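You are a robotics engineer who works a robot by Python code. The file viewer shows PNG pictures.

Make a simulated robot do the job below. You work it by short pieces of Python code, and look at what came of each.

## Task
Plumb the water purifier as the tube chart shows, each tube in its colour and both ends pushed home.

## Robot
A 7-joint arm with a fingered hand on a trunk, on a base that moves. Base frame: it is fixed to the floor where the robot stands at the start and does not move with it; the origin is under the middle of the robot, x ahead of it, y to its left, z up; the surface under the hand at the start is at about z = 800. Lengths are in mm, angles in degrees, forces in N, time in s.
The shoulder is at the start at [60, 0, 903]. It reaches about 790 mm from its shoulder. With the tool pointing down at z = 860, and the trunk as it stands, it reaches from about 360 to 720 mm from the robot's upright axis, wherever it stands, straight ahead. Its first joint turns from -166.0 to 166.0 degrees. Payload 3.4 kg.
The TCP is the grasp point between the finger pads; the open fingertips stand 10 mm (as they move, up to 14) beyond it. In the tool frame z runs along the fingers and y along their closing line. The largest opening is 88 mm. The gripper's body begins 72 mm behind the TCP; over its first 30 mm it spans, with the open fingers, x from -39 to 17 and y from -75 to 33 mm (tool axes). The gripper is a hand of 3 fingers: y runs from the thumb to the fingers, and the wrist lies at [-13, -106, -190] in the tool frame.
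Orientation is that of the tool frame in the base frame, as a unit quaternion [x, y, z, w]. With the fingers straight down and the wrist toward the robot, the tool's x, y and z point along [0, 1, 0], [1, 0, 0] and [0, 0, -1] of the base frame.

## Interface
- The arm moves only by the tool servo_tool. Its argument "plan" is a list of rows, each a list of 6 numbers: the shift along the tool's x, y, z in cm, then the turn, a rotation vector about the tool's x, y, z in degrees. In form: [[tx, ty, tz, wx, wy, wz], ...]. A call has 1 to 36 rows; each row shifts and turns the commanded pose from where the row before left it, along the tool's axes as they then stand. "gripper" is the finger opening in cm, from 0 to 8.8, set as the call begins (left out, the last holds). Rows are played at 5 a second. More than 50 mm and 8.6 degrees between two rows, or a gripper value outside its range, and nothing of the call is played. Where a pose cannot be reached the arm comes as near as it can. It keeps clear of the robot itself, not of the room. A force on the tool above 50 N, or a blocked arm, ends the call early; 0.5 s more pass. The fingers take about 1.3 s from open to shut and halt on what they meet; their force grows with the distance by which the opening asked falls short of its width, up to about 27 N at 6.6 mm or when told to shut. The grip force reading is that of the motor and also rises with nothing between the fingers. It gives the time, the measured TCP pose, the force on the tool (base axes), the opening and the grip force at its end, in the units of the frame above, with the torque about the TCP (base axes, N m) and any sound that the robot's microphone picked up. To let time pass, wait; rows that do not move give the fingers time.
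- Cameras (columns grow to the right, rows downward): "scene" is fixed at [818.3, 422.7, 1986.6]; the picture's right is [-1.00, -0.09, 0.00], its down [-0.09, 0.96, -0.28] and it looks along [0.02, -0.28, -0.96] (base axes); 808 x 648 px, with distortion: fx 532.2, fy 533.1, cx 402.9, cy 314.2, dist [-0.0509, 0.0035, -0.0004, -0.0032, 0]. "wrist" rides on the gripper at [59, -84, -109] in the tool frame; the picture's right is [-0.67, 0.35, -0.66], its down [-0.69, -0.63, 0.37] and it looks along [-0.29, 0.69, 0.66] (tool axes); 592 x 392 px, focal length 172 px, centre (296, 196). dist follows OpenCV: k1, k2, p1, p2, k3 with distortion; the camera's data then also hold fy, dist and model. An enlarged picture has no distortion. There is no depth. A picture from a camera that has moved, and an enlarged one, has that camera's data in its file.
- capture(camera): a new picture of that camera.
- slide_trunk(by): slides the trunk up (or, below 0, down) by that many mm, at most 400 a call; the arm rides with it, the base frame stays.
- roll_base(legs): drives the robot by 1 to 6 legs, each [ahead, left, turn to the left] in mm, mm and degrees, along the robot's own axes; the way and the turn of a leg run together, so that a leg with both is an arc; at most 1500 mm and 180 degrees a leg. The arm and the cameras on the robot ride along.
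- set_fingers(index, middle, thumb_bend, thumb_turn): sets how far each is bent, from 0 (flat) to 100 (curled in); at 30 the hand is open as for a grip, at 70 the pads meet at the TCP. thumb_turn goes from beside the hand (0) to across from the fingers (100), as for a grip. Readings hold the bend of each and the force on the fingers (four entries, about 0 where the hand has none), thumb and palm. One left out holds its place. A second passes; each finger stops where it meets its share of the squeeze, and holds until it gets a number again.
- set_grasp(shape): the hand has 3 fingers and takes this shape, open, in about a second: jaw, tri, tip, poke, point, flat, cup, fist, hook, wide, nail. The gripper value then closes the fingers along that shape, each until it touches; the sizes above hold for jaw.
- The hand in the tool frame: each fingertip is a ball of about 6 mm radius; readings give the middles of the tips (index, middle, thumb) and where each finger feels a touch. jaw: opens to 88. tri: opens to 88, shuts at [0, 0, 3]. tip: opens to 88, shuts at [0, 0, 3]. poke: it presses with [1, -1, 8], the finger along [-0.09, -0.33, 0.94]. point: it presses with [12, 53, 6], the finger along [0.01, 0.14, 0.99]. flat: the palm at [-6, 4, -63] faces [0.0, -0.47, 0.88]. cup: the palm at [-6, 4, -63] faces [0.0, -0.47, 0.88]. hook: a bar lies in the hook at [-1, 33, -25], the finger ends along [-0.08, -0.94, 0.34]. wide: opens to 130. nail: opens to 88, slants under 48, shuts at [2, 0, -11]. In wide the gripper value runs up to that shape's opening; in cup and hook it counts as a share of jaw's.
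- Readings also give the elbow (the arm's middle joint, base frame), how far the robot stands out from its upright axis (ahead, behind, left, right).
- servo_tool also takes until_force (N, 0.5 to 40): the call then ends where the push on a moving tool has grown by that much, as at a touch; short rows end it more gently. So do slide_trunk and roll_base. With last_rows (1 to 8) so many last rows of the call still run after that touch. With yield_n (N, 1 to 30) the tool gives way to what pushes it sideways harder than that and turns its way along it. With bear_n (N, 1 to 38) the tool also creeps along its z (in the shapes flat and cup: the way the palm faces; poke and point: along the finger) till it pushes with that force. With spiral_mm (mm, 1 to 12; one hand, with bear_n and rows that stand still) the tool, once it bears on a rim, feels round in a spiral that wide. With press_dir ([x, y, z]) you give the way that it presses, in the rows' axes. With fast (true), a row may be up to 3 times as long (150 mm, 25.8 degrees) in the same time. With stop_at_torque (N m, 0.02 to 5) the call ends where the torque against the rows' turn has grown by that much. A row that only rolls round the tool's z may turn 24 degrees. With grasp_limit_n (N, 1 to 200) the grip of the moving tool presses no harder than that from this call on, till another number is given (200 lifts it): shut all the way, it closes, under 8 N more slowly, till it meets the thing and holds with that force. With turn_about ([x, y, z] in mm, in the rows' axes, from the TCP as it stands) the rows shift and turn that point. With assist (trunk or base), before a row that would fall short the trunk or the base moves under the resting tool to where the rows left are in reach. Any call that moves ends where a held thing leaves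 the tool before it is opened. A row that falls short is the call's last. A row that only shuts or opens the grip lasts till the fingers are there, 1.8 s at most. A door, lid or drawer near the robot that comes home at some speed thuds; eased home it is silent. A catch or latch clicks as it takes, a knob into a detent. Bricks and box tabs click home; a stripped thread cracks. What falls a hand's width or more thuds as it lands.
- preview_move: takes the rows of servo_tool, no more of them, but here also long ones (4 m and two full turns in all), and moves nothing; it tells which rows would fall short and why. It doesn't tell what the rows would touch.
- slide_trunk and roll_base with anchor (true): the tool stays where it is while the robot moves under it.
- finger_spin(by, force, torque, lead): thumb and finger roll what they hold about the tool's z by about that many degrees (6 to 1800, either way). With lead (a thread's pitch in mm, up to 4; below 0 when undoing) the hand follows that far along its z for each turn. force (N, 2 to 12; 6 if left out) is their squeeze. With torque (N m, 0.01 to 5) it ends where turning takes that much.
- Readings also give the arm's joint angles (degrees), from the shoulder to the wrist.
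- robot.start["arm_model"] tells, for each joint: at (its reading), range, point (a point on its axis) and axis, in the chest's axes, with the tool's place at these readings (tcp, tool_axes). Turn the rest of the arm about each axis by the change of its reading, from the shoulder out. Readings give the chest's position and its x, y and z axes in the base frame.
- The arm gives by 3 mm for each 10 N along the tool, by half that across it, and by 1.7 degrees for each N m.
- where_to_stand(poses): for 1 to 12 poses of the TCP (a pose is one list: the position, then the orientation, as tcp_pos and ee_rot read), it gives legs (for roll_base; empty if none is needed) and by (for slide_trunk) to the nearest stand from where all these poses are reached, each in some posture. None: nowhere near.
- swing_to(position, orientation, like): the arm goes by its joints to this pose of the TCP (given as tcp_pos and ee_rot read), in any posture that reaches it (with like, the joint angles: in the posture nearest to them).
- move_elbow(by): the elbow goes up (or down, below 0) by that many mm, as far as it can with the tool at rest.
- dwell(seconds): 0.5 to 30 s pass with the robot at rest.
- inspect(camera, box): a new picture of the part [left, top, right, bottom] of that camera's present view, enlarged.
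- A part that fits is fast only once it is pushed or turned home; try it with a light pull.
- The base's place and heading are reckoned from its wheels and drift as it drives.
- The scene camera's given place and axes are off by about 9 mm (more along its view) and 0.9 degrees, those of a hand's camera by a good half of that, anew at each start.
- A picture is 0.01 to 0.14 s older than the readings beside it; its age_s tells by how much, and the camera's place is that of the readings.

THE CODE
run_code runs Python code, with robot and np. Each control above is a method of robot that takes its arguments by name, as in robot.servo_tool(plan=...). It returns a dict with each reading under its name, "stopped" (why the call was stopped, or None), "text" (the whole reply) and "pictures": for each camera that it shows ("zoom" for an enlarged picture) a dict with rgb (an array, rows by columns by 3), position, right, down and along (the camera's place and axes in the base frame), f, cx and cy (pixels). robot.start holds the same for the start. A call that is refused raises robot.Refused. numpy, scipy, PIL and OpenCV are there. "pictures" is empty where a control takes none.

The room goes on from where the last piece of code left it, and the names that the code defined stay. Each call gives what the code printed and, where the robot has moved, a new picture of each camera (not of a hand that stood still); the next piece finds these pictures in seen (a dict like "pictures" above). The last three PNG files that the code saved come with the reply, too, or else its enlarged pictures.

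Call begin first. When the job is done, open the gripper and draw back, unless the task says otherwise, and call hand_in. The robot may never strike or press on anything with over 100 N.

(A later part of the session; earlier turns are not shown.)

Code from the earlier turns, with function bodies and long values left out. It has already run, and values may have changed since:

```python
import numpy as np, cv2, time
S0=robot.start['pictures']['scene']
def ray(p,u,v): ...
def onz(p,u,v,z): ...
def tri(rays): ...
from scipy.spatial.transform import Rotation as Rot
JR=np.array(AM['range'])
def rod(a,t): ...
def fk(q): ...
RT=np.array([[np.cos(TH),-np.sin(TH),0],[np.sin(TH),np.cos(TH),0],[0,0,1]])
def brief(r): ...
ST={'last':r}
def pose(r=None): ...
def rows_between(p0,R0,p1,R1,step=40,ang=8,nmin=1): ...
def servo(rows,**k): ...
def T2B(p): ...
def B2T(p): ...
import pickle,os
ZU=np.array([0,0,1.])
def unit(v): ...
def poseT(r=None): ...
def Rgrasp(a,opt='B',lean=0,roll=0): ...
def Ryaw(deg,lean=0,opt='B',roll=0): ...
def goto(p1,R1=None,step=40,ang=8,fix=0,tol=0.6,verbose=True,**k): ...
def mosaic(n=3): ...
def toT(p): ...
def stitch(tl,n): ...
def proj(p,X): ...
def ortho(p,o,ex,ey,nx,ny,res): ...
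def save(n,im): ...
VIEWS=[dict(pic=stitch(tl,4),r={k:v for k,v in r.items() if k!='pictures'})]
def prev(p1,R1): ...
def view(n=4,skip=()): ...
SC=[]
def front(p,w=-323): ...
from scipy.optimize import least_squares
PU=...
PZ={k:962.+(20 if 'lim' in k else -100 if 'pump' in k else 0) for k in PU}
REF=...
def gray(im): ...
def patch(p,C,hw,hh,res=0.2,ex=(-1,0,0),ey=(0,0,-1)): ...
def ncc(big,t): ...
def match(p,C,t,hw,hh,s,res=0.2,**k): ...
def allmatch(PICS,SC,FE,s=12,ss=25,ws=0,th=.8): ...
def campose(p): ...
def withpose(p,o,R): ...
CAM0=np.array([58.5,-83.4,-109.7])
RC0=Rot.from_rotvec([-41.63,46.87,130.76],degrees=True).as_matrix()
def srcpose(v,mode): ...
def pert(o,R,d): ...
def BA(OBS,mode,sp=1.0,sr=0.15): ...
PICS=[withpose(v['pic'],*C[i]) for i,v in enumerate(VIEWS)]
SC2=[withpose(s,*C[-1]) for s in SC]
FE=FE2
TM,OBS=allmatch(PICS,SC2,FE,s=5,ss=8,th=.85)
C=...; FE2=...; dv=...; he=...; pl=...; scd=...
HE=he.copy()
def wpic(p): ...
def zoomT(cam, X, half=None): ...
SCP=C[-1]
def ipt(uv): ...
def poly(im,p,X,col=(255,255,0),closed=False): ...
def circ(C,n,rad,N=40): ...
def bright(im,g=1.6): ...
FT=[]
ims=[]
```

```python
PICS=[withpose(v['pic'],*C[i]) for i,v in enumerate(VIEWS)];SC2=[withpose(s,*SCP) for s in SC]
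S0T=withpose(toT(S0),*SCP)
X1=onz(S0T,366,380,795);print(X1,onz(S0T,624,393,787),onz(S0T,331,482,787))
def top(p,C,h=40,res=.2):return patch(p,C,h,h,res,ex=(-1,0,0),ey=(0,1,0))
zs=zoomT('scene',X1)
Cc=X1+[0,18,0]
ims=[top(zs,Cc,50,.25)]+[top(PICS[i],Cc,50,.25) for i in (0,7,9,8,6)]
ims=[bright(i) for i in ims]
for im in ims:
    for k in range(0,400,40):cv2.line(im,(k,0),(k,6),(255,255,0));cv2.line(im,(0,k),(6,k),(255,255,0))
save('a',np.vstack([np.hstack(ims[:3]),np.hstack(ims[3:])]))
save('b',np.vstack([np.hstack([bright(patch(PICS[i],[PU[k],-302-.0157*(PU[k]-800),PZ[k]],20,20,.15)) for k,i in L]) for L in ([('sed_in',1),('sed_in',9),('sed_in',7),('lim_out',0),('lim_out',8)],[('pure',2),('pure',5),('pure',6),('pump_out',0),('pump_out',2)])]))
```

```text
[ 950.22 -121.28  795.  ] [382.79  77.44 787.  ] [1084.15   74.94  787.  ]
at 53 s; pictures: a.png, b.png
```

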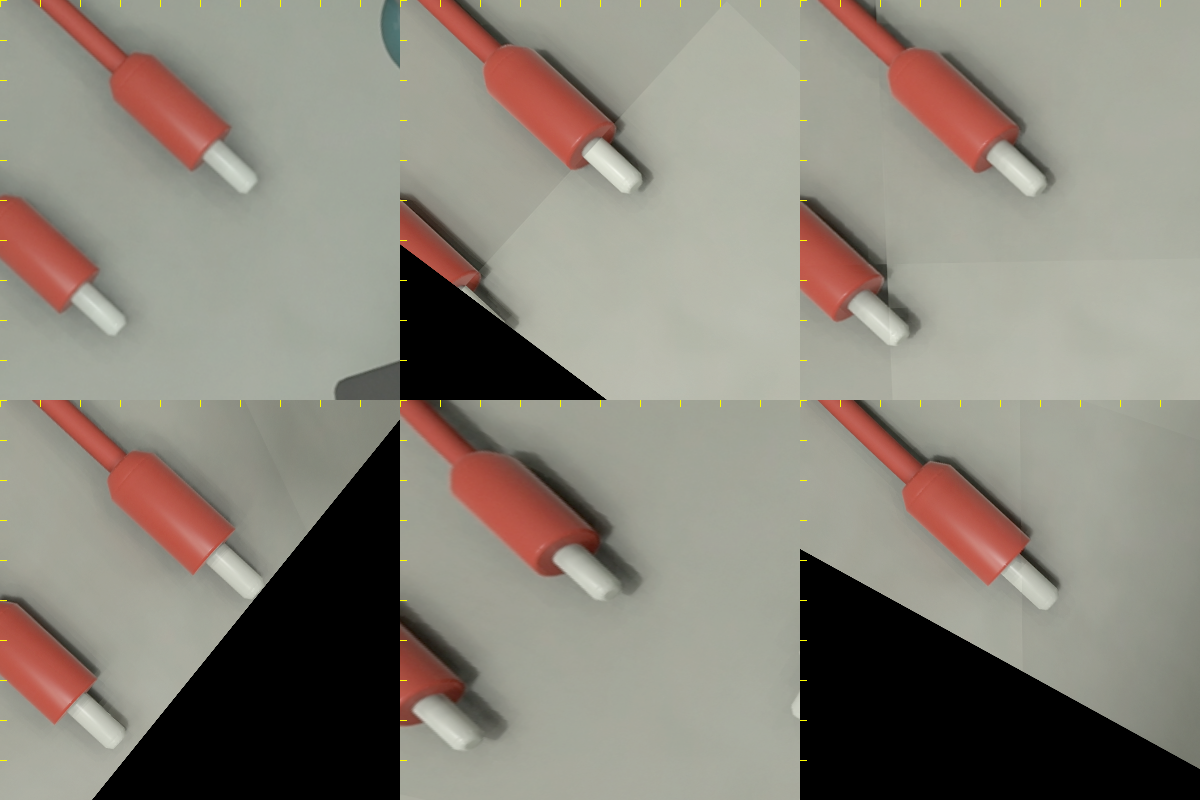

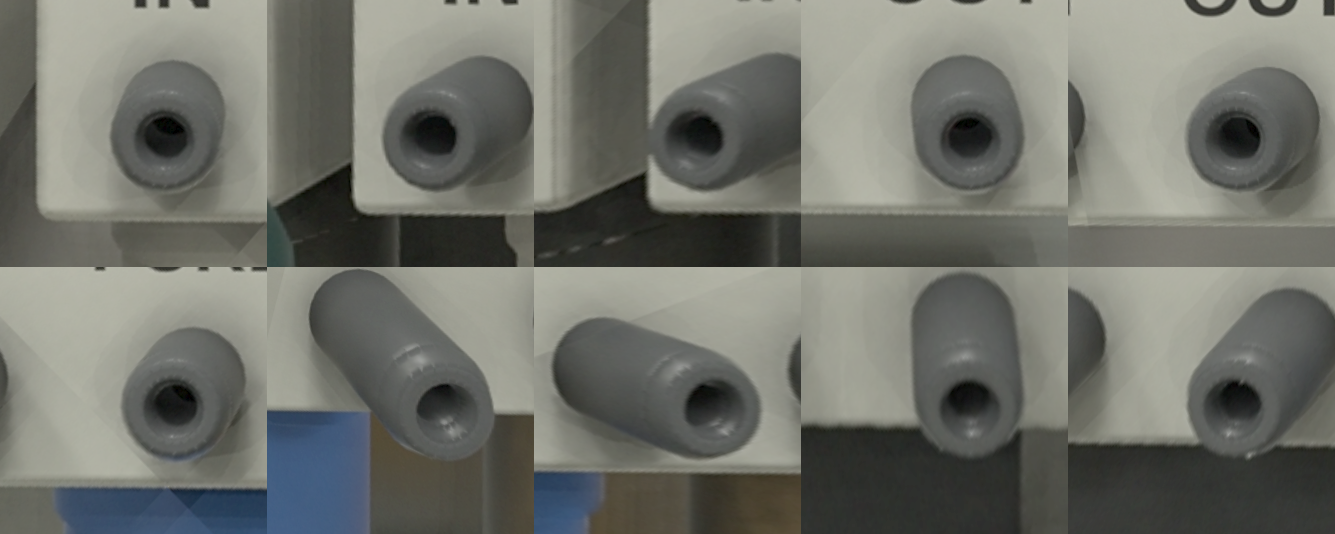

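```python
from scipy.ndimage import map_coordinates,gaussian_filter
from scipy.spatial import ConvexHull
PLUG=dict(body=[(0,6.6),(-.4,7),(-28,7),(-32,4.4)],stem=[(0,3.15),(13.8,3.15),(15,2.0)])
def frame(a):
    a=unit(a);e1=unit(np.cross(ZU,a)) if abs(a[2])<.95 else unit(np.cross([1,0,0],a));return np.column_stack([a,e1,np.cross(a,e1)])
def hulls(p,P,F,model):
    out={};t=np.linspace(0,2*np.pi,48,endpoint=False)
    for n,prof in model.items():
        L=np.vstack([np.c_[np.full(48,s),r*np.cos(t),r*np.sin(t)] for s,r in prof])
        uv,z=proj(p,P+L@F.T);h=ConvexHull(uv).vertices;out[n]=(uv[h],L[h])
    return out
def samples(p,P,F,model,ds=1.0):
    H=hulls(p,P,F,model);S=[];mmpx=(proj(p,P)[1])/p['f']
    for n,(uv,L) in H.items():
        e=np.roll(uv,-1,0)-uv;l=np.linalg.norm(e,axis=1);cum=np.r_[0,np.cumsum(l)]
        for d in np.arange(0,cum[-1],ds/mmpx):
            i=np.searchsorted(cum,d,'right')-1;f=(d-cum[i])/l[i];j=(i+1)%len(uv)
            X=L[i]*(1-f)+L[j]*f;q=proj(p,P+F@X)[0];nn=np.array([e[i,1],-e[i,0]])/l[i]
            if any(m!=n and cv2.pointPolygonTest(H[m][0].astype('f4'),(float(q[0]),float(q[1])),True)>-.6/mmpx for m in H):continue
            if n=='body' and X[0]<-31.5 and 'stem' in H:continue
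            S.append((X,q,nn,n))
    return S,mmpx
def prep(p):
    if 'sm' not in p:p['sm']=gaussian_filter(np.sqrt(p['rgb'].astype('f4'))*16,(1,1,0))
    return p['sm']
def edges(p,P,F,model,rng,color=None):
    S,mmpx=samples(p,P,F,model);im=prep(p);Hh,Ww=im.shape[:2];out=[]
    d=np.arange(-rng/mmpx-2,rng/mmpx+2.01,.5)
    for X,q,nn,n in S:
        if not(8<q[0]<Ww-8 and 8<q[1]<Hh-8):continue
        if 'mask' in p and p['mask'][int(q[1]),int(q[0])]:continue
        pts=q+d[:,None]*nn-.5
        v=np.stack([map_coordinates(im[...,c],[pts[:,1],pts[:,0]],order=1,mode='nearest') for c in range(3)],1)
        if n=='body' and color=='red':g=-np.gradient(v[:,0]-v[:,1])
        elif n=='body' and color=='blue':g=-np.gradient(v[:,2]-v[:,0])
        elif color=='dark':g=np.abs(np.gradient(v.mean(1)))
        elif color=='any':g=np.linalg.norm(np.gradient(v,axis=0),axis=1)
        else:g=-np.gradient(v.mean(1));g=np.where(g>0,g,-.6*g)
        gw=g*np.exp(-.5*(d*mmpx/rng)**2);k=gw[1:-1].argmax()+1
        if g[k]<.5 or g[k]<g[k-1] or g[k]<g[k+1]:continue
        off=d[k]+.25*(g[k-1]-g[k+1])/(g[k-1]-2*g[k]+g[k+1]-1e-9)
        out.append((X,q+off*nn,nn,mmpx,min(1,g[k]/2)))
    return out
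def fitplug(pics,P,a,color,model=PLUG,prior=None,rngs=(3,2,1.2,.8,.6),sig=.2):
    P=np.array(P,float);F=frame(a)
    for rng in rngs:
        E=[edges(p,P,F,model,rng,color) for p in pics]
        E=[(p,*[np.array(x) for x in zip(*e)]) for p,e in zip(pics,E) if len(e)>3]
        def un(x):return P+x[:3],F@Rot.from_rotvec([0,x[3],x[4]],degrees=True).as_matrix()
        def res(x):
            P1,F1=un(x);e=[]
            for p,X,q,nn,mm,w in E:e.append(((proj(p,P1+X@F1.T)[0]-q)*nn).sum(1)*mm*w/max(sig,rng/5))
            e.append(x/[10,10,10,20,20])
            if prior:e.append(np.atleast_1d(prior(P1,F1[:,0])))
            return np.concatenate(e)
        s=least_squares(res,np.zeros(5),loss='cauchy');P,F=un(s.x)
    n=sum(len(e[1]) for e in E);inl=int((np.abs(s.fun[:n])<1.5).sum())
    return P,F[:,0],(inl,n)
def overlay(p,P,a,model=PLUG,half=35,size=400,col=(255,255,0),g=1.5,extra=None,center=None):
    c=P-unit(a)*8 if center is None else center
    uv,z=proj(p,c);hp=half*p['f']/z;k=size/(2*hp)
    M=np.array([[k,0,-(uv[0]-hp)*k+.5*k-.5],[0,k,-(uv[1]-hp)*k+.5*k-.5]])
    q=dict(p);q['f']=p['f']*k;q['cx']=(p['cx']-uv[0]+hp)*k;q['cy']=(p['cy']-uv[1]+hp)*k
    im=bright(cv2.warpAffine(p['rgb'],M,(size,size),flags=cv2.INTER_CUBIC),g)
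    for X,pt,nn,n in samples(q,np.array(P,float),frame(a),model,1.5)[0]:cv2.circle(im,ipt(pt),12,col,-1,cv2.LINE_AA,4)
    if extra:extra(im,q)
    return im,q
a0=unit([-1,.88,0]);Pi=onz(zs,*proj(zs,Cc+[50-212*.25,-50+147*.25,0])[0],807);print(Pi)
ps=[PICS[i] for i in (0,7,9,8,6)]
P,a_,q=fitplug(ps,Pi,a0,'red');print(P,a_,q)
print(fitplug([zs],Pi,a0,'red',prior=lambda P_,a:[(P_[2]-P[2])*10,a[2]*300]))
ims=[overlay(p,P,a_)[0] for p in [zs]+ps]
save('a',np.vstack([np.hstack(ims[:3]),np.hstack(ims[3:])]))
```

```text
[ 946.96 -114.37  807.  ]
[ 946.82 -113.55  809.39] [-0.74  0.67 -0.  ] (216, 241)
(array([ 948.25, -114.42,  809.4 ]), array([-0.74,  0.68, -0.  ]), (45, 48))
at 53 s; pictures: a.png
```

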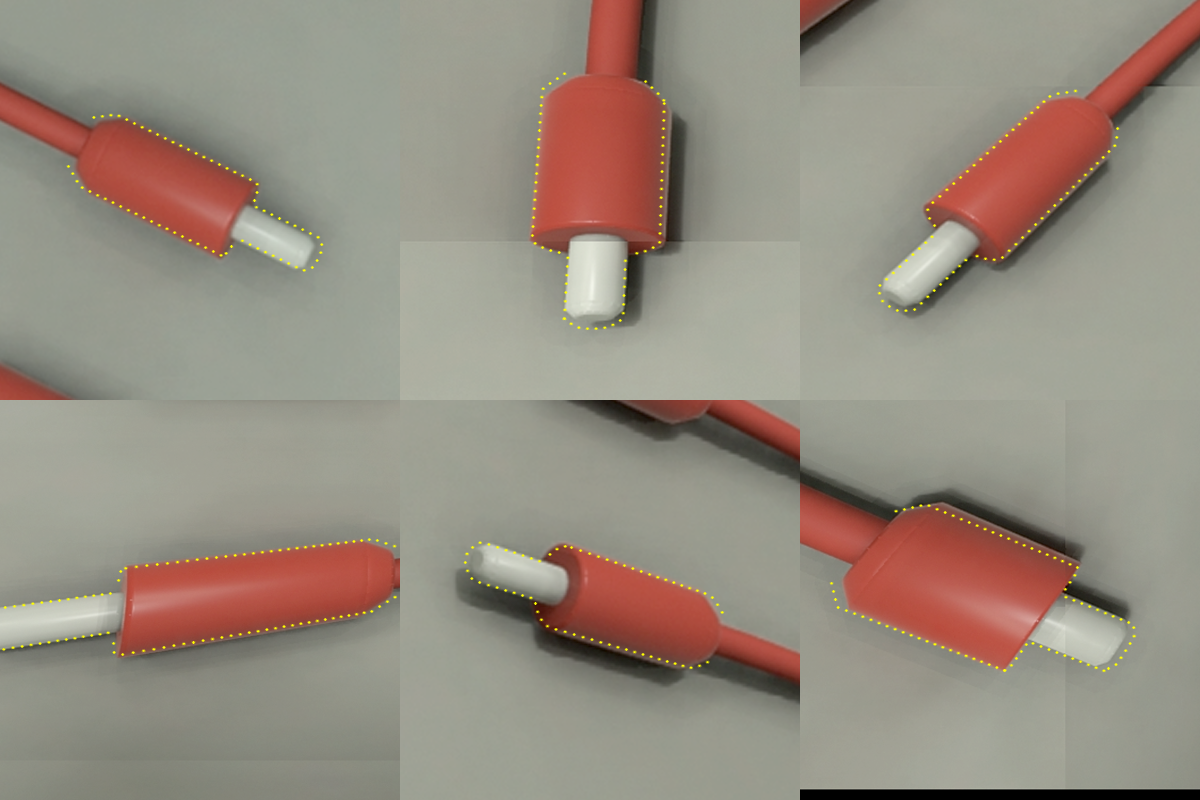

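```python
PLUG['body']=[(0,6.7),(-.3,7),(-27,7),(-31,4.4)];PLUG['stem']=[(0,3.15),(12.9,3.15),(14.1,2.0)]
zc=RC0.T@ZU;HEZ=HE[:3]@zc+2.4
def tablepts():
    out=[]
    for uv,uv2,col in (((366,380),(356,375),'red'),((376,316),(387,322),'white'),((397,386),(400,374),'white'),((468,308),(480,306),'red'),((480,369),(492,366),'blue'),((573,387),(568,376),'blue'),((262,416),(275,419),'white'),((596,374),(589,364),'blue')):
        out.append((onz(S0T,*uv,808),unit(onz(S0T,*uv,808)-onz(S0T,*uv2,808)),col))
    return out
r=goto([1000,30,1000],Ryaw(10,0,'B'),gripper=8.8)
r=goto([1100,130,1000],Ryaw(60,0,'B'))
TS=[withpose(toT(robot.inspect(camera='scene',box=b)['pictures']['zoom']),*SCP) for b in ([340,290,475,398],[455,280,590,388],[490,320,625,428],[240,350,375,458],[120,340,255,448],[380,350,515,458])]
def tableortho(pics,res=1.0,u1=1480,w0=-330,nx=1100,ny=420,z=807):
    im=np.zeros((int(ny/res),int(nx/res),3),'u1')
    for p in pics:
        o=ortho(p,[u1,w0,z],[-1,0,0],[0,1,0],im.shape[1],im.shape[0],res);m=cv2.erode((o.sum(2)>0).astype('u1'),np.ones((3,3)))>0;im[m]=o[m]
    im=bright(im,1.3)
    for u in range(int(np.ceil((u1-nx)/50))*50,int(u1),50):
        x=int((u1-u)/res);cv2.line(im,(x,0),(x,8),(255,255,0));cv2.putText(im,str(u),(x-14,20),0,.35,(255,255,0))
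        for w in range(int(np.ceil(w0/50))*50,int(w0+ny),50):cv2.circle(im,(x,int((w-w0)/res)),1,(255,255,0),-1)
    for w in range(int(np.ceil(w0/50))*50,int(w0+ny),50):cv2.putText(im,str(w),(2,int((w-w0)/res)+4),0,.35,(255,255,0))
    return im
save('a',tableortho(TS,.8))
```

```text
goto [ 999.69   31.63 1000.3 ] err [-0.31  1.63  0.3 ] 0.43 deg stop None F [ 0.02 -0.22 -0.5 ] q [-4.4, -33.6, 37.9, 142.4, 1.1, 33.1, 33.0]
goto [1099.23  128.7  1000.3 ] err [-0.77 -1.3   0.3 ] 0.31 deg stop None F [0.93 0.18 0.3 ] q [-43.6, -24.2, 17.3, 140.8, 13.6, 26.1, -8.5]
at 58 s; pictures: scene, wrist, a.png
```

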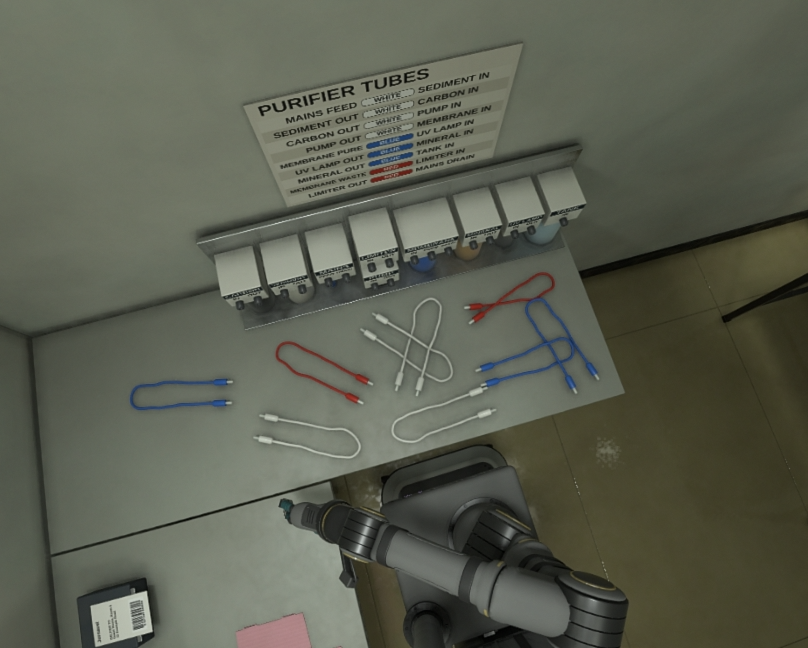

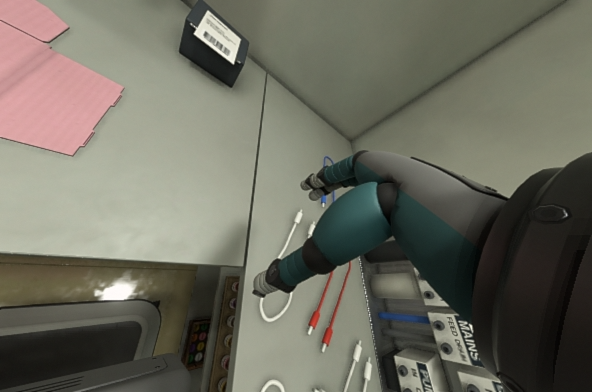

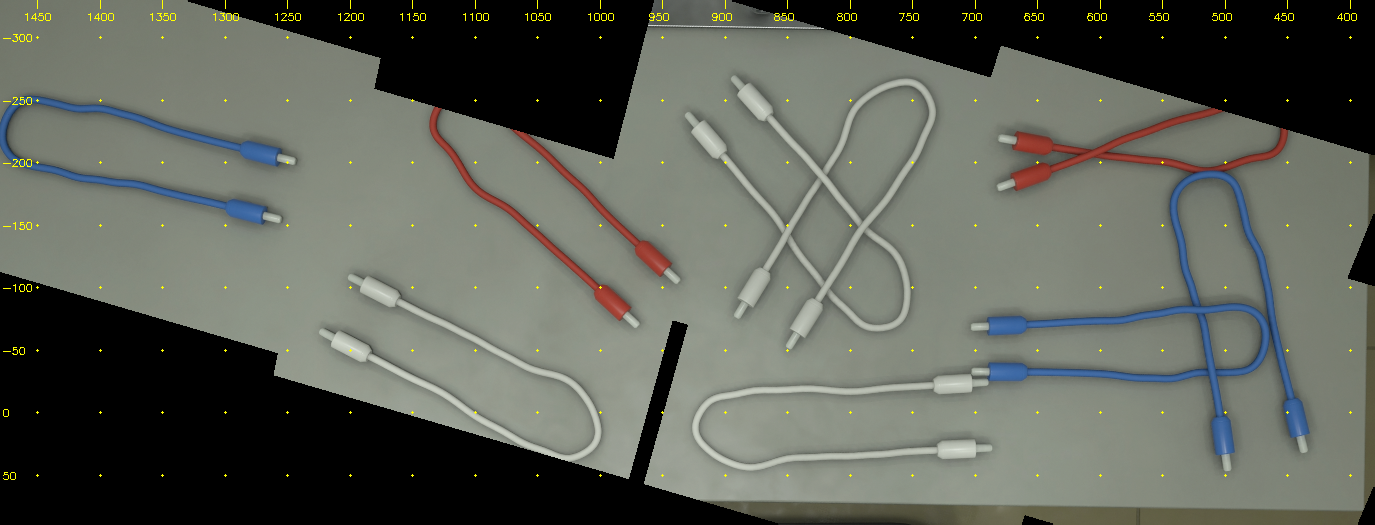

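```python
raw=dict(R1a=(666,269,678,281),R1b=(625,313,638,325),W1a=(743,88,733,77),W1b=(697,126,687,113),W2a=(746,302,737,318),W2b=(797,333,789,348),W3a=(972,383,988,382),W3b=(975,448,992,448),W4a=(364,284,349,277),W4b=(335,339,320,331),B1a=(278,157,295,161),B1b=(264,215,281,219),R2a=(1016,141,999,138),R2b=(1014,182,998,187),B2a=(989,326,971,327),B2b=(989,372,972,371),B3a=(1225,454,1227,470),B3b=(1300,435,1304,452))
COL=dict(R='red',W='white',B='blue')
flat=lambda z:(lambda P_,a:[(P_[2]-z)*10,a[2]*300])
def inview(p,X,m=60):
    uv,z=proj(p,X);H,W_=p['rgb'].shape[:2];return z>20 and m<uv[0]<W_-m and m<uv[1]<H-m
def nxy(p,X):
    uv,z=proj(p,X);return np.array([(uv[0]-p['cx'])/p['f'],(uv[1]-p['cy'])/p['f']])
PL={};OB2=[]
for k,(x,y,x2,y2) in raw.items():
    P=np.array([1480-.8*x,-330+.8*y,807]);a_=unit([-(x2-x),y2-y,0])
    ps=[p for p in TS if inview(p,P-8*a_,70)]
    P,a_,q=fitplug(ps[:1],P,a_,COL[k[0]],prior=flat(807));PL[k]=(P,a_);OB2.append((k,-1,nxy(ps[0],P),1));s=''
    for i,p in enumerate(PICS):
        if inview(p,P-8*a_,100) and np.linalg.norm(p['position']-P)<380:
            P1,a1,q1=fitplug([p],P+[-1.4,.9,2.4],a_,COL[k[0]],prior=flat(809.4),rngs=(4,3,2,1.2,.8))
            if q1[0]>.8*q1[1] and q1[0]>35 and a1@a_>.998 and np.linalg.norm((P1-P)[:2])<6:OB2.append((k,i,nxy(p,P1),1));s+=' %d:%s'%(i,np.round((P1-P)[:2],1))
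    print(k,P,a_,q,s)
def BA2():
    ks=list(FE);kp=list(PL);nv=len(VIEWS);base=[campose(v['pic']) for v in VIEWS];so=campose(SC[0]);n1=14+2*len(ks);n2=n1+2*len(kp)
    def unpack(x):
        he=x[:6];sc=x[6:12];pl=x[12:14];F=x[14:n1].reshape(-1,2);G=x[n1:n2].reshape(-1,2);dv=x[n2:].reshape(-1,6)
        Fp={k:np.array([F[i,0],pl[0]+pl[1]*1e-2*(F[i,0]-800),F[i,1]]) for i,k in enumerate(ks)}
        Fp.update({k:np.r_[G[i],807] for i,k in enumerate(kp)})
        return he,sc,pl,Fp,dv,[pert(*pert(*base[i],he),dv[i]) for i in range(nv)]+[pert(*so,sc)]
    def res(x):
        he,sc,pl,Fp,dv,C=unpack(x);e=[]
        for k,i,xy,s in OBS+OB2:
            o,R=C[i];X=R.T@(Fp[k]-o);e+=list((X[:2]/X[2]-xy)*X[2]/(0.1 if k in FE else .3))
        return np.r_[e,(dv/[.7,.7,.7,.1,.1,.1]).ravel(),he/[5,5,5,.6,.6,.6],sc/[20,20,20,1.5,1.5,1.5]]
    x0=np.r_[HE,scd,pl,np.array([FE[k][[0,2]] for k in ks]).ravel(),np.array([PL[k][0][:2] for k in kp]).ravel(),np.zeros(6*nv)]
    s=least_squares(res,x0,loss='soft_l1');out=unpack(s.x);cov=np.linalg.inv(s.jac.T@s.jac)
    print('cost %.1f'%s.cost,'he',out[0],'+-',np.sqrt(np.diag(cov))[:6],'sc',out[1],'pl',out[2],'\ndv',out[4]);return out
he,scd,pl,Fp,dv,C=BA2()
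```

```text
R1a [ 947.64 -114.13  807.  ] [-0.73  0.68 -0.  ] (49, 49)  0:[-0.7  0.2] 1:[-1.1  1.6] 6:[-0.6  0.2] 7:[-0.9  1. ] 8:[-1.2  1. ]
R1b [979.02 -78.04 807.  ] [-0.74  0.68 -0.  ] (43, 47)  1:[0.9 0. ] 7:[ 0.2 -0. ] 8:[ 0.1 -0.1] 9:[ 0.6 -0.8]
W1a [ 885.32 -258.54  807.  ] [ 0.67 -0.74 -0.  ] (30, 32)  1:[-0.2  2.2]
W1b [ 921.84 -228.76  807.  ] [ 0.65 -0.76 -0.  ] (34, 43)  0:[0.1 0.4] 1:[0. 1.] 6:[-0.1  0.4] 7:[-0.1  0.3]
W2a [883.76 -87.95 807.  ] [0.52 0.86 0.  ] (41, 56)  1:[-0.5  0.6]
W2b [842.01 -63.87 807.  ] [0.52 0.85 0.  ] (47, 49)  8:[0.4 1.5]
W3a [703.31 -23.58 807.  ] [-1.   -0.08 -0.  ] (33, 36) 
W3b [700.32  28.74 807.  ] [-1.   -0.06 -0.  ] (45, 49) 
W4a [1188.4  -102.81  807.  ] [ 0.9  -0.45 -0.  ] (40, 47)  1:[-0.5  0.6]
W4b [1211.6  -59.1  807. ] [ 0.89 -0.45 -0.  ] (46, 53) 
B1a [1256.85 -204.    807.  ] [-0.97  0.24  0.  ] (40, 40)  1:[-1.3  1. ]
B1b [1268.31 -157.31  807.  ] [-0.97  0.24  0.  ] (46, 46) 
R2a [ 669.24 -217.74  807.  ] [ 0.98 -0.18 -0.  ] (45, 45)  3:[-0.3 -0.9] 5:[-1.2  1.1]
R2b [ 669.14 -184.16  807.  ] [0.94 0.34 0.  ] (29, 30)  2:[0.4 0.6] 3:[-0.4  1.1] 5:[0.9 0.2]
B2a [689.57 -68.97 807.  ] [ 1.    0.04 -0.  ] (43, 44)  0:[1.4 0. ] 2:[ 0.1 -0.1] 6:[ 1.4 -0.5]
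B2b [689.05 -32.57 807.  ] [ 1.   -0.01 -0.  ] (46, 50)  2:[ 0.2 -0.2] 5:[ 0.8 -0.8] 6:[ 1.4 -0.8]
B3a [499.79  33.16 807.  ] [-0.15  0.99  0.  ] (43, 43)  3:[0.4 0.1] 4:[0.9 0.4]
B3b [439.69  18.44 807.  ] [-0.23  0.97 -0.  ] (39, 40)  3:[ 1.  -0.1] 4:[ 1.5 -0.3]
cost 38.7 he [-1.96  4.81  6.88 -0.13 -0.    0.05] +- [0.38 0.36 0.42 0.07 0.06 0.07] sc [ -4.8   -1.81 -26.69   0.53  -0.17   0.25] pl [-317.97   -1.57] 
dv [[ 1.51  0.49 -0.45 -0.02 -0.04  0.04]
 [-0.12 -0.    0.82  0.12 -0.01  0.06]
 [ 0.43  0.28  0.05 -0.08  0.03  0.11]
 [ 0.03 -0.23  0.01  0.02 -0.03 -0.  ]
 [ 0.34  0.61 -0.07  0.05  0.    0.01]
 [-0.77 -0.33 -0.37 -0.04  0.05  0.  ]
 [-0.18 -0.17 -0.08 -0.06  0.01 -0.1 ]
 [-0.38  0.1   0.26 -0.02 -0.01 -0.09]
 [-0.14  0.06  0.36  0.    0.03 -0.02]
 [-0.11 -0.78 -0.24  0.05 -0.03 -0.01]]
at 58 s; pictures: none, as the robot has not moved
```

```python
HE=he.copy();SCP=C[-1];FE={k:Fp[k] for k in FE};PL={k:(Fp[k],PL[k][1]) for k in PL}
PICS=[withpose(v['pic'],*C[i]) for i,v in enumerate(VIEWS)];SC2=[withpose(s,*SCP) for s in SC];TS=[withpose(s,*SCP) for s in TS];S0T=withpose(S0T,*SCP)
NP=unit([-pl[1]*1e-2,1,0]);UP=np.cross(NP,ZU)
facew=lambda u:pl[0]+pl[1]*1e-2*(u-800)
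PORTM=dict(port=[(0,7.0),(-.5,7.8),(-1.5,8.2),(-19,8.2)])
PO={};ims=[]
for k in FE:
    vs=[i for kk,i,xy,s in OBS if kk==k and i>=0]
    # start: darkest blob in the most frontal view
    X=np.array([PU[k],facew(PU[k])+19,PZ[k]-2]);b=max(vs,key=lambda i:unit(PICS[i]['position']-X)@NP)
    g=gaussian_filter(gray(patch(PICS[b],X,9,9,.2)).astype(float),8);j,i=np.unravel_index(g.argmin(),g.shape);X=X+[-(i-45)*.2,0,-(j-45)*.2]
    P,a_,q=fitplug([PICS[i] for i in vs],X,NP,'dark',model=PORTM,prior=lambda P_,a:np.r_[(a-NP)*500,(P_[1]-facew(P_[0])-19)*5])
    PO[k]=P;print(k,vs,P,'out %.1f'%(P[1]-facew(P[0])),q)
    ims.append(overlay(PICS[b],P,NP,PORTM,half=18,size=220,extra=lambda im,q:poly(im,q,circ(P,NP,4.4),(0,255,0)))[0])
save('a',np.vstack([np.hstack(ims[i:i+6]) for i in (0,6,12)]))
```

```text
carbon_in [7] [1157.46 -304.54  959.39] out 19.0 (28, 28)
carbon_out [7] [1115.9  -303.93  960.66] out 19.0 (34, 34)
sed_in [1, 7, 9] [1062.48 -303.05  960.4 ] out 19.0 (99, 109)
sed_out [1, 7, 9] [1024.61 -306.1   959.57] out 15.4 (110, 115)
feed [1] [ 968.85 -301.63  960.31] out 19.0 (35, 36)
drain [0, 1, 8] [ 923.85 -300.9   949.98] out 19.0 (19, 20)
lim_in [0, 8] [ 872.99 -304.15  979.42] out 15.0 (84, 89)
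lim_out [0, 8] [ 834.68 -303.    979.71] out 15.5 (82, 89)
pump_in [0, 2, 6] [ 872.79 -303.21  859.48] out 15.9 (114, 128)
pump_out [0, 2, 5, 6, 7, 8] [ 834.85 -302.58  859.47] out 15.9 (187, 218)
mem_in [0, 5, 6] [ 779.96 -298.7   959.28] out 19.0 (120, 133)
pure [2, 5, 6] [ 741.89 -298.13  959.25] out 18.9 (115, 130)
waste [2, 5, 6] [ 704.01 -297.45  959.24] out 19.0 (120, 126)
min_in [2, 5, 6] [ 648.1  -296.5   959.22] out 19.1 (127, 130)
min_out [2, 5, 6] [ 610.13 -295.9   959.17] out 19.1 (109, 116)
uv_in [3, 4, 5, 6] [ 552.83 -295.1   959.14] out 19.0 (166, 177)
uv_out [3, 4, 5, 6] [ 515.04 -294.52  959.1 ] out 19.0 (151, 157)
tank [3, 4, 5, 6] [ 439.23 -293.19  959.02] out 19.1 (157, 161)
at 58 s; pictures: a.png
```

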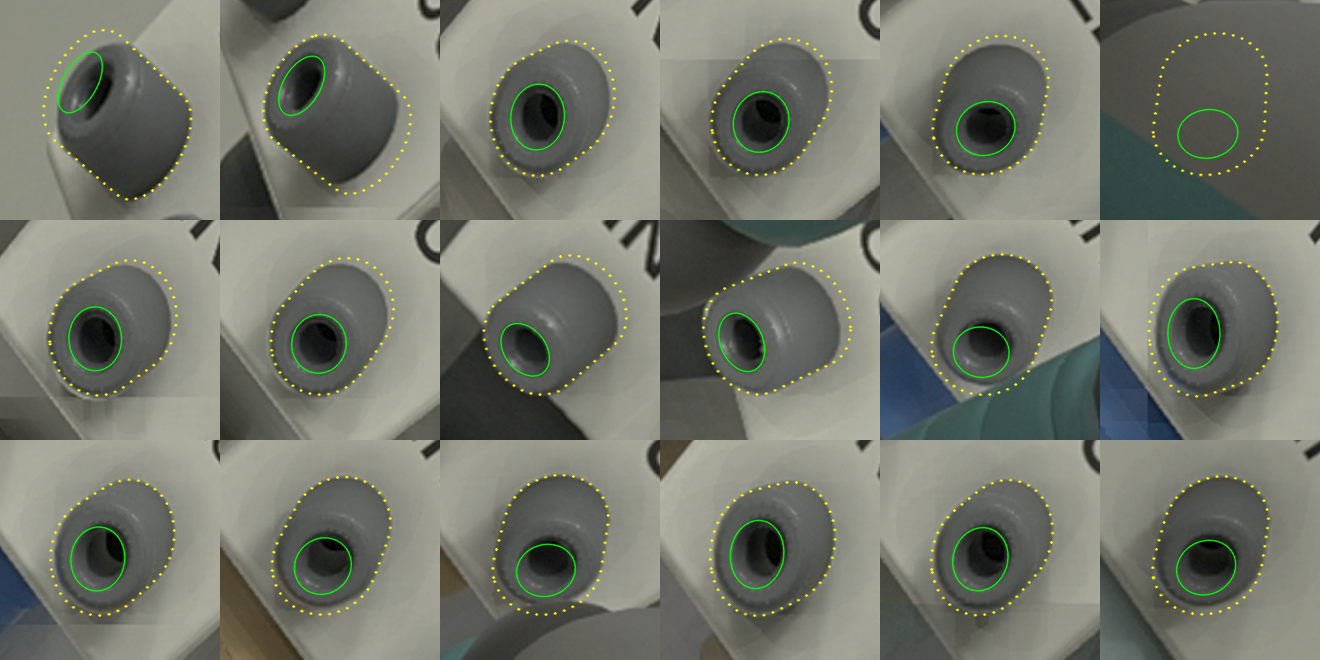

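```python
PORTM=dict(port=[(0,6.3),(-.6,7.3),(-1.8,7.8),(-4,8),(-16,8)])
PO['drain']=np.array([930,0,959.6]);PO['carbon_in'][0]=1156;PO['carbon_out'][0]=1118
ims=[]
for k in FE:
    vs=[i for kk,i,xy,s in OBS if kk==k and i>=0]
    if k=='drain':vs=[0,6]
    if k=='feed':vs=[0,1,9]
    if k=='carbon_out':vs=[1,7]
    X=PO[k].copy();X[1]=facew(X[0])+16;b=max(vs,key=lambda i:unit(PICS[i]['position']-X)@NP)
    P,a_,q=fitplug([PICS[i] for i in vs],X,NP,'dark',model=PORTM,prior=lambda P_,a:np.r_[(a-NP)*500,(P_[1]-facew(P_[0])-16)*5],rngs=(2,1.2,.8,.6))
    PO[k]=P;print(k,vs,P,'out %.1f'%(P[1]-facew(P[0])),q)
    ims.append(overlay(PICS[b],P,NP,PORTM,half=18,size=200,extra=lambda im,q:poly(im,q,circ(P,NP,4.4),(0,255,0)))[0])
save('a',np.vstack([np.hstack(ims[i:i+6]) for i in (0,6,12)]))
pickle.dump(dict(HE=HE,SCP=SCP,FE=FE,PO=PO,PL=PL,pl=pl),open('cal.pkl','wb'))
```

```text
carbon_in [7] [1151.79 -302.62  961.16] out 20.9 (45, 48)
carbon_out [1, 7] [1119.39 -306.78  959.8 ] out 16.2 (57, 63)
sed_in [1, 7, 9] [1063.4  -306.59  958.53] out 15.5 (134, 138)
sed_out [1, 7, 9] [1025.17 -305.84  958.68] out 15.7 (129, 134)
feed [0, 1, 9] [ 967.91 -304.64  958.75] out 16.0 (103, 112)
drain [0, 6] [ 929.37 -302.    960.17] out 18.0 (66, 76)
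lim_in [0, 8] [ 873.46 -303.38  978.73] out 15.7 (77, 84)
lim_out [0, 8] [ 834.64 -301.45  979.24] out 17.1 (75, 85)
pump_in [0, 2, 6] [ 872.62 -302.62  859.93] out 16.5 (93, 114)
pump_out [0, 2, 5, 6, 7, 8] [ 834.68 -302.14  859.89] out 16.4 (175, 215)
mem_in [0, 5, 6] [ 780.31 -301.31  959.59] out 16.4 (103, 131)
pure [2, 5, 6] [ 741.86 -301.02  959.54] out 16.0 (101, 123)
waste [2, 5, 6] [ 704.31 -300.31  959.36] out 16.2 (87, 110)
min_in [2, 5, 6] [ 648.43 -299.34  959.37] out 16.3 (88, 111)
min_out [2, 5, 6] [ 610.35 -298.85  959.23] out 16.2 (98, 119)
uv_in [3, 4, 5, 6] [ 553.31 -297.93  959.34] out 16.2 (130, 164)
uv_out [3, 4, 5, 6] [ 515.37 -297.36  959.21] out 16.2 (131, 164)
tank [3, 4, 5, 6] [ 439.47 -296.14  959.09] out 16.2 (138, 161)
at 58 s; pictures: a.png
```

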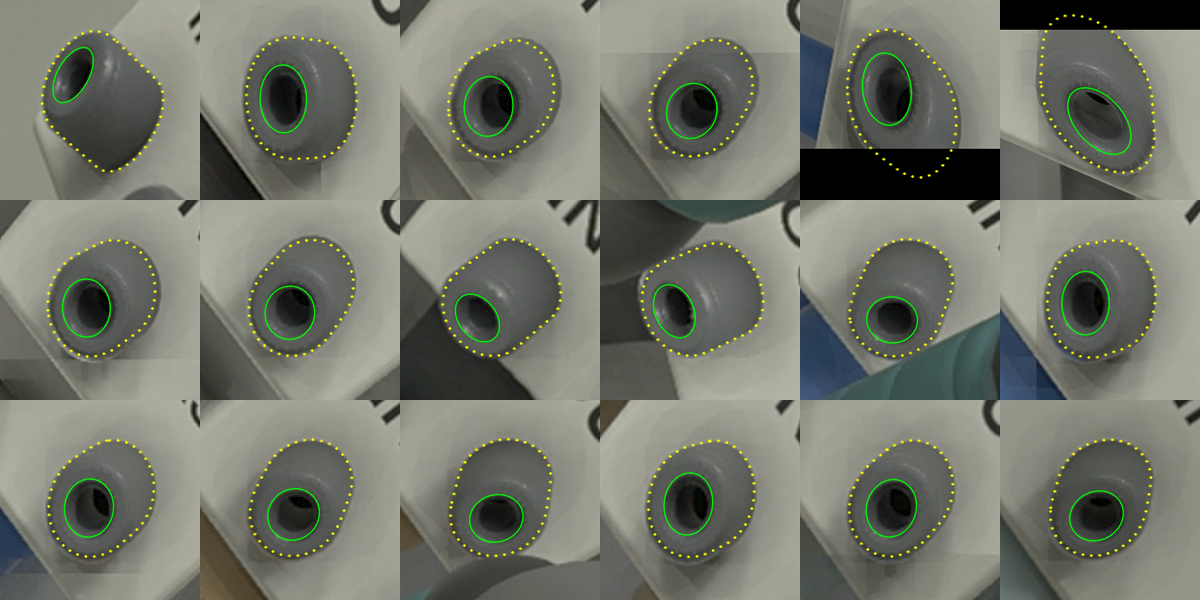

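```python
PUu=dict(carbon_in=1157.2,carbon_out=1119.2,sed_in=1062.8,sed_out=1024.8,feed=968.2,drain=930.2,lim_in=872.8,lim_out=834.8,pump_in=872.8,pump_out=834.8,mem_in=780,pure=742,waste=704.1,min_in=648.2,min_out=610.2,uv_in=553.2,uv_out=515.3,tank=439.4)
PO={k:np.array([u,facew(u)+16,959.4+(20 if 'lim' in k else -100 if 'pump' in k else 0)]) for k,u in PUu.items()}
PORTM=dict(port=[(0,6.6),(-.6,7.6),(-1.8,8.0),(-4,8.2),(-16,8.2)])
zb=withpose(toT(robot.inspect(camera='scene',box=[320,420,600,648])['pictures']['zoom']),*SCP)
for zz in (880,900):print(zz,[onz(S0T,*uv,zz) for uv in ((381,503),(514,466),(403,622))])
print('base',[onz(S0T,*uv,250) for uv in ((383,485),(440,458))])
print('table edge',onz(S0T,331,482,800),onz(S0T,368,647,800),onz(S0T,624,393,800))
print('robot',B2T(ST['last']['robot x, y, heading'][:2]+[0]))
```

```text
880 [array([984.94, 144.68, 880.  ]), array([702.7 , 152.97, 880.  ]), array([1003.23,  367.92,  880.  ])]
900 [array([983.83, 143.93, 900.  ]), array([706.58, 152.07, 900.  ]), array([1001.8 ,  363.23,  900.  ])]
base [array([999.24, 117.6 , 250.  ]), array([801.19,  89.26, 250.  ])]
table edge [1082.51   74.94  800.  ] [1090.43  411.64  800.  ] [388.81  77.6  800.  ]
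robot [801.23 327.42   0.  ]
at 58 s; pictures: 226_zoom.png
```

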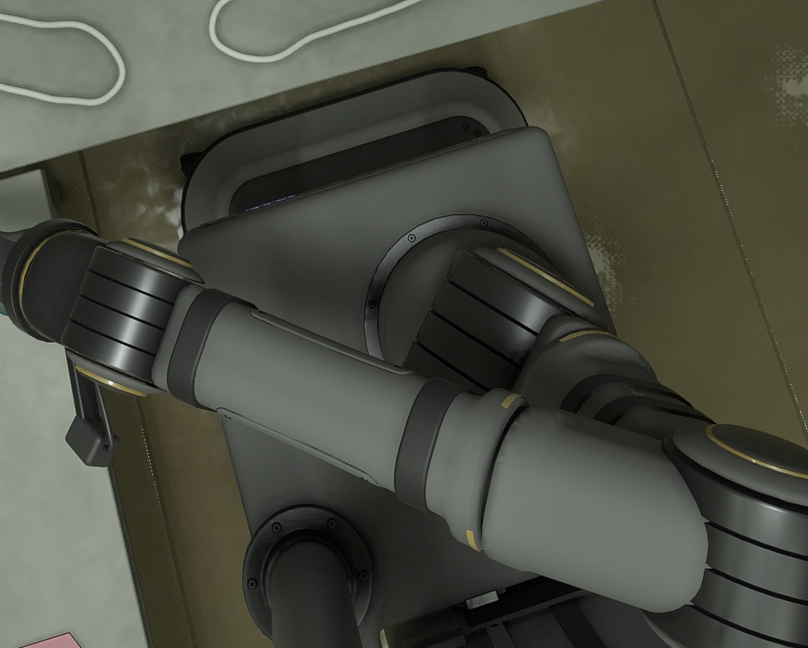

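```python
def chestT(r=None):
    r=r or ST['last'];return B2T(r['chest position']),RT.T@np.array(r['chest axes']).T
def ik(p,R,ch,q,it=60,qn=None):
    c,Rc=ch;pt=Rc.T@(p-c);Rt=Rc.T@R;q=np.array(q,float)
    for i in range(it):
        pf,Rf,P,A=fk(q);e=np.r_[pt-pf,200*Rot.from_matrix(Rt@Rf.T).as_rotvec()]
        if np.linalg.norm(e)<.3:return q,0
        J=np.vstack([np.cross(A,pf-P).T,200*A.T]);dq=np.degrees(J.T@np.linalg.solve(J@J.T+200*np.eye(6),e))
        q=np.clip(q+dq*min(1,15/np.abs(dq).max()),JR[:,0]+1,JR[:,1]-1)
    return q,np.linalg.norm(e)
def wdist(p,R,ch):
    c,Rc=ch;return np.linalg.norm(p+R@[-13,-106,-190]-(c+Rc@[60.3,0,0]))
ch=chestT()
for dc in ([0,0,0],[47,-20,0]):
    ch2=(ch[0]+dc,ch[1]);print('stand',ch2[0])
    for k in PO:
        s=''
        for opt in 'AB':
            for lean in ((30,) if 'pump' in k else (15,25)):
                R_=Rgrasp(-NP,opt,lean);s+=' %s%d:%d'%(opt,lean,wdist(PO[k]+NP*14,R_,ch2))
        print(k,s)
```

```text
stand [ 803.6   325.53 1051.8 ]
carbon_in  A15:584 A25:554 B15:684 B25:661
carbon_out  A15:568 A25:538 B15:659 B25:635
sed_in  A15:549 A25:518 B15:623 B25:598
sed_out  A15:539 A25:507 B15:601 B25:575
feed  A15:529 A25:496 B15:572 B25:544
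drain  A15:525 A25:492 B15:554 B25:525
lim_in  A15:529 A25:496 B15:535 B25:505
lim_out  A15:533 A25:500 B15:523 B25:492
pump_in  A30:470 B30:484
pump_out  A30:474 B30:471
mem_in  A15:538 A25:506 B15:507 B25:475
pure  A15:548 A25:517 B15:502 B25:470
waste  A15:560 A25:530 B15:499 B25:467
min_in  A15:582 A25:553 B15:500 B25:468
min_out  A15:600 A25:571 B15:505 B25:473
uv_in  A15:629 A25:602 B15:517 B25:486
uv_out  A15:651 A25:625 B15:528 B25:498
tank  A15:699 A25:674 B15:558 B25:529
stand [ 850.6   305.53 1051.8 ]
carbon_in  A15:547 A25:517 B15:638 B25:614
carbon_out  A15:534 A25:503 B15:614 B25:589
sed_in  A15:519 A25:486 B15:580 B25:554
sed_out  A15:511 A25:479 B15:560 B25:532
feed  A15:506 A25:473 B15:533 B25:504
drain  A15:506 A25:473 B15:517 B25:488
lim_in  A15:515 A25:483 B15:503 B25:471
lim_out  A15:522 A25:490 B15:494 B25:462
pump_in  A30:456 B30:450
pump_out  A30:464 B30:440
mem_in  A15:533 A25:502 B15:482 B25:450
pure  A15:546 A25:516 B15:480 B25:448
waste  A15:561 A25:532 B15:481 B25:449
min_in  A15:588 A25:560 B15:488 B25:456
min_out  A15:608 A25:581 B15:496 B25:465
uv_in  A15:642 A25:616 B15:513 B25:484
uv_out  A15:666 A25:641 B15:528 B25:499
tank  A15:717 A25:694 B15:564 B25:537
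at 58 s; pictures: none, as the robot has not moved
```

```python
TIPS=np.array([[5,0,3.3],[-9,0,3.3],[0,0,2.6]])
def grasp_pose(P,a,opt,lean,s=-14.5,clear=0.6):
    a=unit([a[0],a[1],0]);R=Rgrasp(a,opt,lean)
    p=P+a*s-R@[-2,0,3];p[2]=800+6+clear-(TIPS@R.T)[:,2].min()
    return p,R
def look_pose(P,a,opt,lean,h=45):
    p,R=grasp_pose(P,a,opt,lean);x=unit([R[0,0],R[1,0],0]);return p-x*(22 if opt=='B' else 35)+[0,0,h],R
def yawof(R):return np.degrees(np.arctan2(R[0,1],-R[1,1]))
def path(wps,step=40,ang=8):
    p,R=poseT();rows=[]
    for p1,R1 in wps:
        p1=np.array(p1,float);rows+=rows_between(p,R,p1,R1,step,ang);p,R=p1,R1
    return rows
def prevs(wps):
    t=robot.preview_move(plan=path(wps,400,60)[:36])['text'];return '\n'.join(l for l in t.split('\n') if not l.startswith('fingertips'))
def see_plug(P,a,color,show=True,rngs=(4,3,2,1.2,.8,.6),zprior=True):
    z=zoomT('wrist',P-8*a,55)
    pr=lambda P_,a_:[(P_[2]-807)*3,a_[2]*60]
    P1,a1,q=fitplug([z],P,a,color,prior=pr,rngs=rngs);print('plug',P1,a1,q,'moved',P1-P)
    if show:save('look',overlay(z,P1,a1)[0])
    return P1,a1,z
P,a_=PL['W2b'];lp=look_pose(P,a_,'B',20);gp=grasp_pose(P,a_,'B',20)
print(prevs([([950,0,960],Ryaw(60,10)),lp,gp,(gp[0]+[0,0,150],gp[1]),([850,-150,1050],Ryaw(-20,20)),(PO['feed']+NP*14,Rgrasp(-NP,'B',20))]))
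goto([950,0,960],Ryaw(60,10),gripper=2.8);r=goto(*lp,fix=1)
P,a_,z=see_plug(P,a_,'white')
```

```text
every row is in reach
goto [949.71   0.39 956.3 ] err [-0.29  0.39 -3.7 ] 0.15 deg stop None F [0.26 0.11 0.4 ] q [-59.7, -14.0, -49.7, 139.2, 39.3, 38.5, -76.3]
goto [824.17 -92.39 858.8 ] err [0.33 1.26 1.02] 0.25 deg stop None F [-0.68  1.01  0.4 ] q [-26.3, 44.7, -51.1, 110.5, 76.2, 80.9, -115.1]
plug [839.59 -60.53 813.43] [ 0.6   0.72 -0.35] (78, 81) moved [-2.82  2.7   6.43]
at 63 s; pictures: scene, wrist, look.png
```

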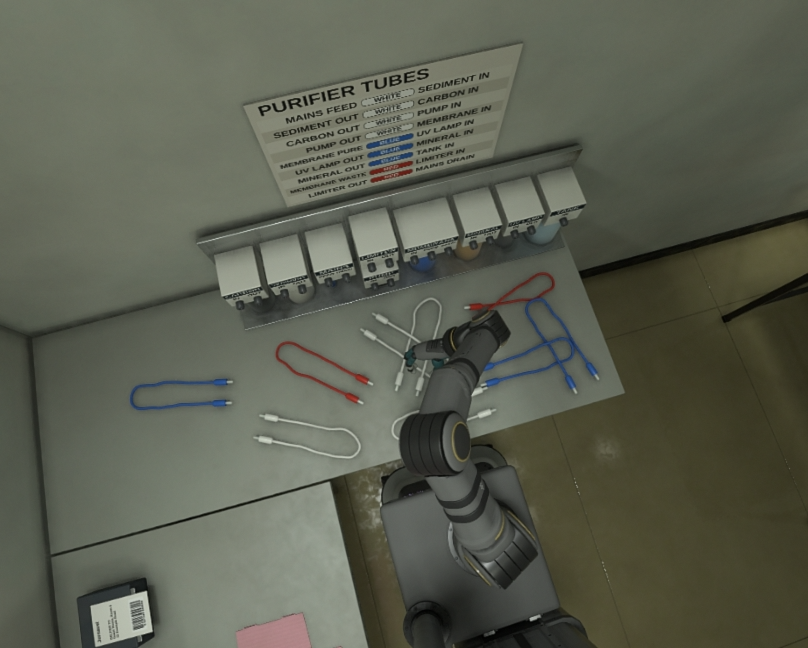

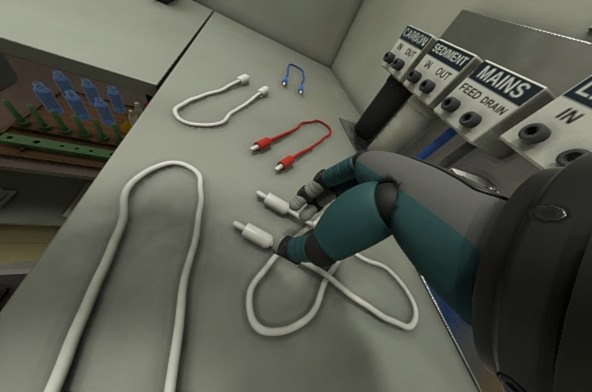

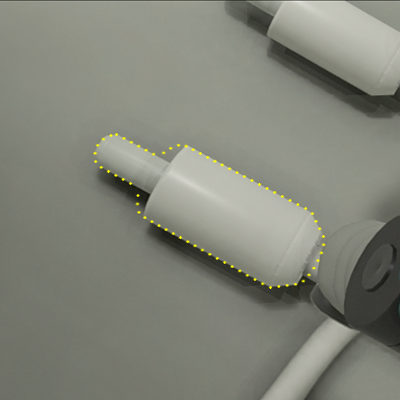

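```python
def fitplug(pics,P,a,color,model=PLUG,prior=None,rngs=(3,2,1.2,.8,.6),sig=.15):
    P=np.array(P,float);F=frame(a)
    for rng in rngs:
        E=[edges(p,P,F,model,rng,color) for p in pics]
        E=[(p,*[np.array(x) for x in zip(*e)]) for p,e in zip(pics,E) if len(e)>3]
        if not E:return P,F[:,0],(0,0)
        def un(x):return P+x[:3],F@Rot.from_rotvec([0,x[3],x[4]],degrees=True).as_matrix()
        def res(x):
            P1,F1=un(x);e=[]
            for p,X,q,nn,mm,w in E:
                d=((proj(p,P1+X@F1.T)[0]-q)*nn).sum(1)*mm/max(sig,rng/4);e.append(np.sign(d)*np.sqrt(np.log1p(d*d))*w)
            e.append(x/[10,10,10,20,20])
            if prior:e.append(np.atleast_1d(prior(P1,F1[:,0])))
            return np.concatenate(e)
        s=least_squares(res,np.zeros(5),diff_step=None);P,F=un(s.x)
    n=sum(len(e[1]) for e in E);inl=int((np.abs(s.fun[:n])<1.1).sum())
    return P,F[:,0],(inl,n)
P,a_=PL['W2b']
P,a_,z=see_plug(P,a_,'white')
zs=zoomT('scene',P);print(fitplug([zs,z],P,a_,'white'))
```

```text
plug [842.63 -61.26 807.02] [0.5  0.86 0.01] (51, 61) moved [0.21 1.97 0.02]
(array([842.94, -62.37, 806.25]), array([ 0.53,  0.83, -0.14]), (81, 103))
at 63 s; pictures: look.png
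```

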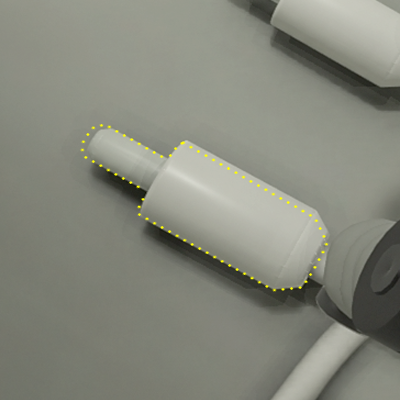

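```python
P=np.array([842.8,-62.4,807]);a_=unit([.52,.85,0])
gp=grasp_pose(P,a_,'B',20);print(gp[0])
goto(gp[0]+[0,0,25],gp[1]);goto(gp[0]+[0,0,7],gp[1],fix=1)
r=goto(gp[0]+[0,0,-4],gp[1],step=1.0,until_force=2.0)
print(r['text'])
p,R=poseT();print([p+R@t for t in r['fingertips']])
z=zoomT('wrist',P-8*a_,55);save('a',overlay(z,P,a_,size=600)[0])
```

```text
[835.68 -74.04 812.78]
goto [834.06 -74.35 842.9 ] err [-1.62 -0.31  5.12] 0.38 deg stop None F [-0.35 -0.62  0.4 ] q [-28.4, 44.8, -50.8, 115.4, 78.3, 78.9, -119.1]
goto [835.54 -75.78 820.8 ] err [-0.14 -1.74  1.02] 0.25 deg stop None F [ 0.25  0.65 -0.4 ] q [-26.5, 47.9, -47.6, 114.8, 81.1, 77.2, -120.9]
goto [834.62 -72.63 814.2 ] err [-1.06  1.41  5.42] 0.40 deg stop stopped in row 10: the force on the tool changed by as much as was asked; the commanded pose now lies on the row's line, as far along as the tool got F [1.19 0.29 0.6 ] q [-25.7, 48.8, -46.8, 114.6, 81.4, 77.1, -122.2]
time: 67.6
tcp_pos: [804.4, 234.1, 814.2]
ee_rot: [0.754, 0.634, 0.132, -0.111]
force: [1.0, 0.7, 0.6]
wrist_torque: [0.01, -0.03, 0.02]
gripper_width: 28.3
finger_force: 0.0
shape: jaw
bend: [58.0, 58.0, 57.0, 100.0]
finger forces: [0.1, 0.5, 0.0, 0.0, 0.0, 0.1]
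fingertips: [[5.0, 19.9, 3.5], [-9.1, 19.5, 2.8], [-0.4, -20.9, 2.1]]
touch: [-, [-12.9, 18.5, 9.9], -]
joint angles: [-25.7, 48.8, -46.8, 114.6, 81.4, 77.1, -122.2]
elbow: [788.6, 372.5, 1206.2]
joints allow a turn about the tool's z of: [260.0, -150.0]
trunk travel left (down, up): [-525.0, 65.0]
robot x, y, heading: [628.6, 595.0, -68.5]
stands out: [461.0, 274.0, 265.0, 273.0]
chest position: [632.3, 594.0, 1051.7]
chest axes: [[0.3647, -0.9311, 0.0002], [0.9311, 0.3647, -0.0006], [0.0005, 0.0004, 1.0]]
stopped in row 10: the force on the tool changed by as much as was asked; the commanded pose now lies on the row's line, as far along as the tool got
[array([854.7 , -77.86, 812.61]), array([847.39, -89.22, 808.47]), array([816.89, -61.55, 812.09])]
at 68 s; pictures: scene, wrist, a.png
```

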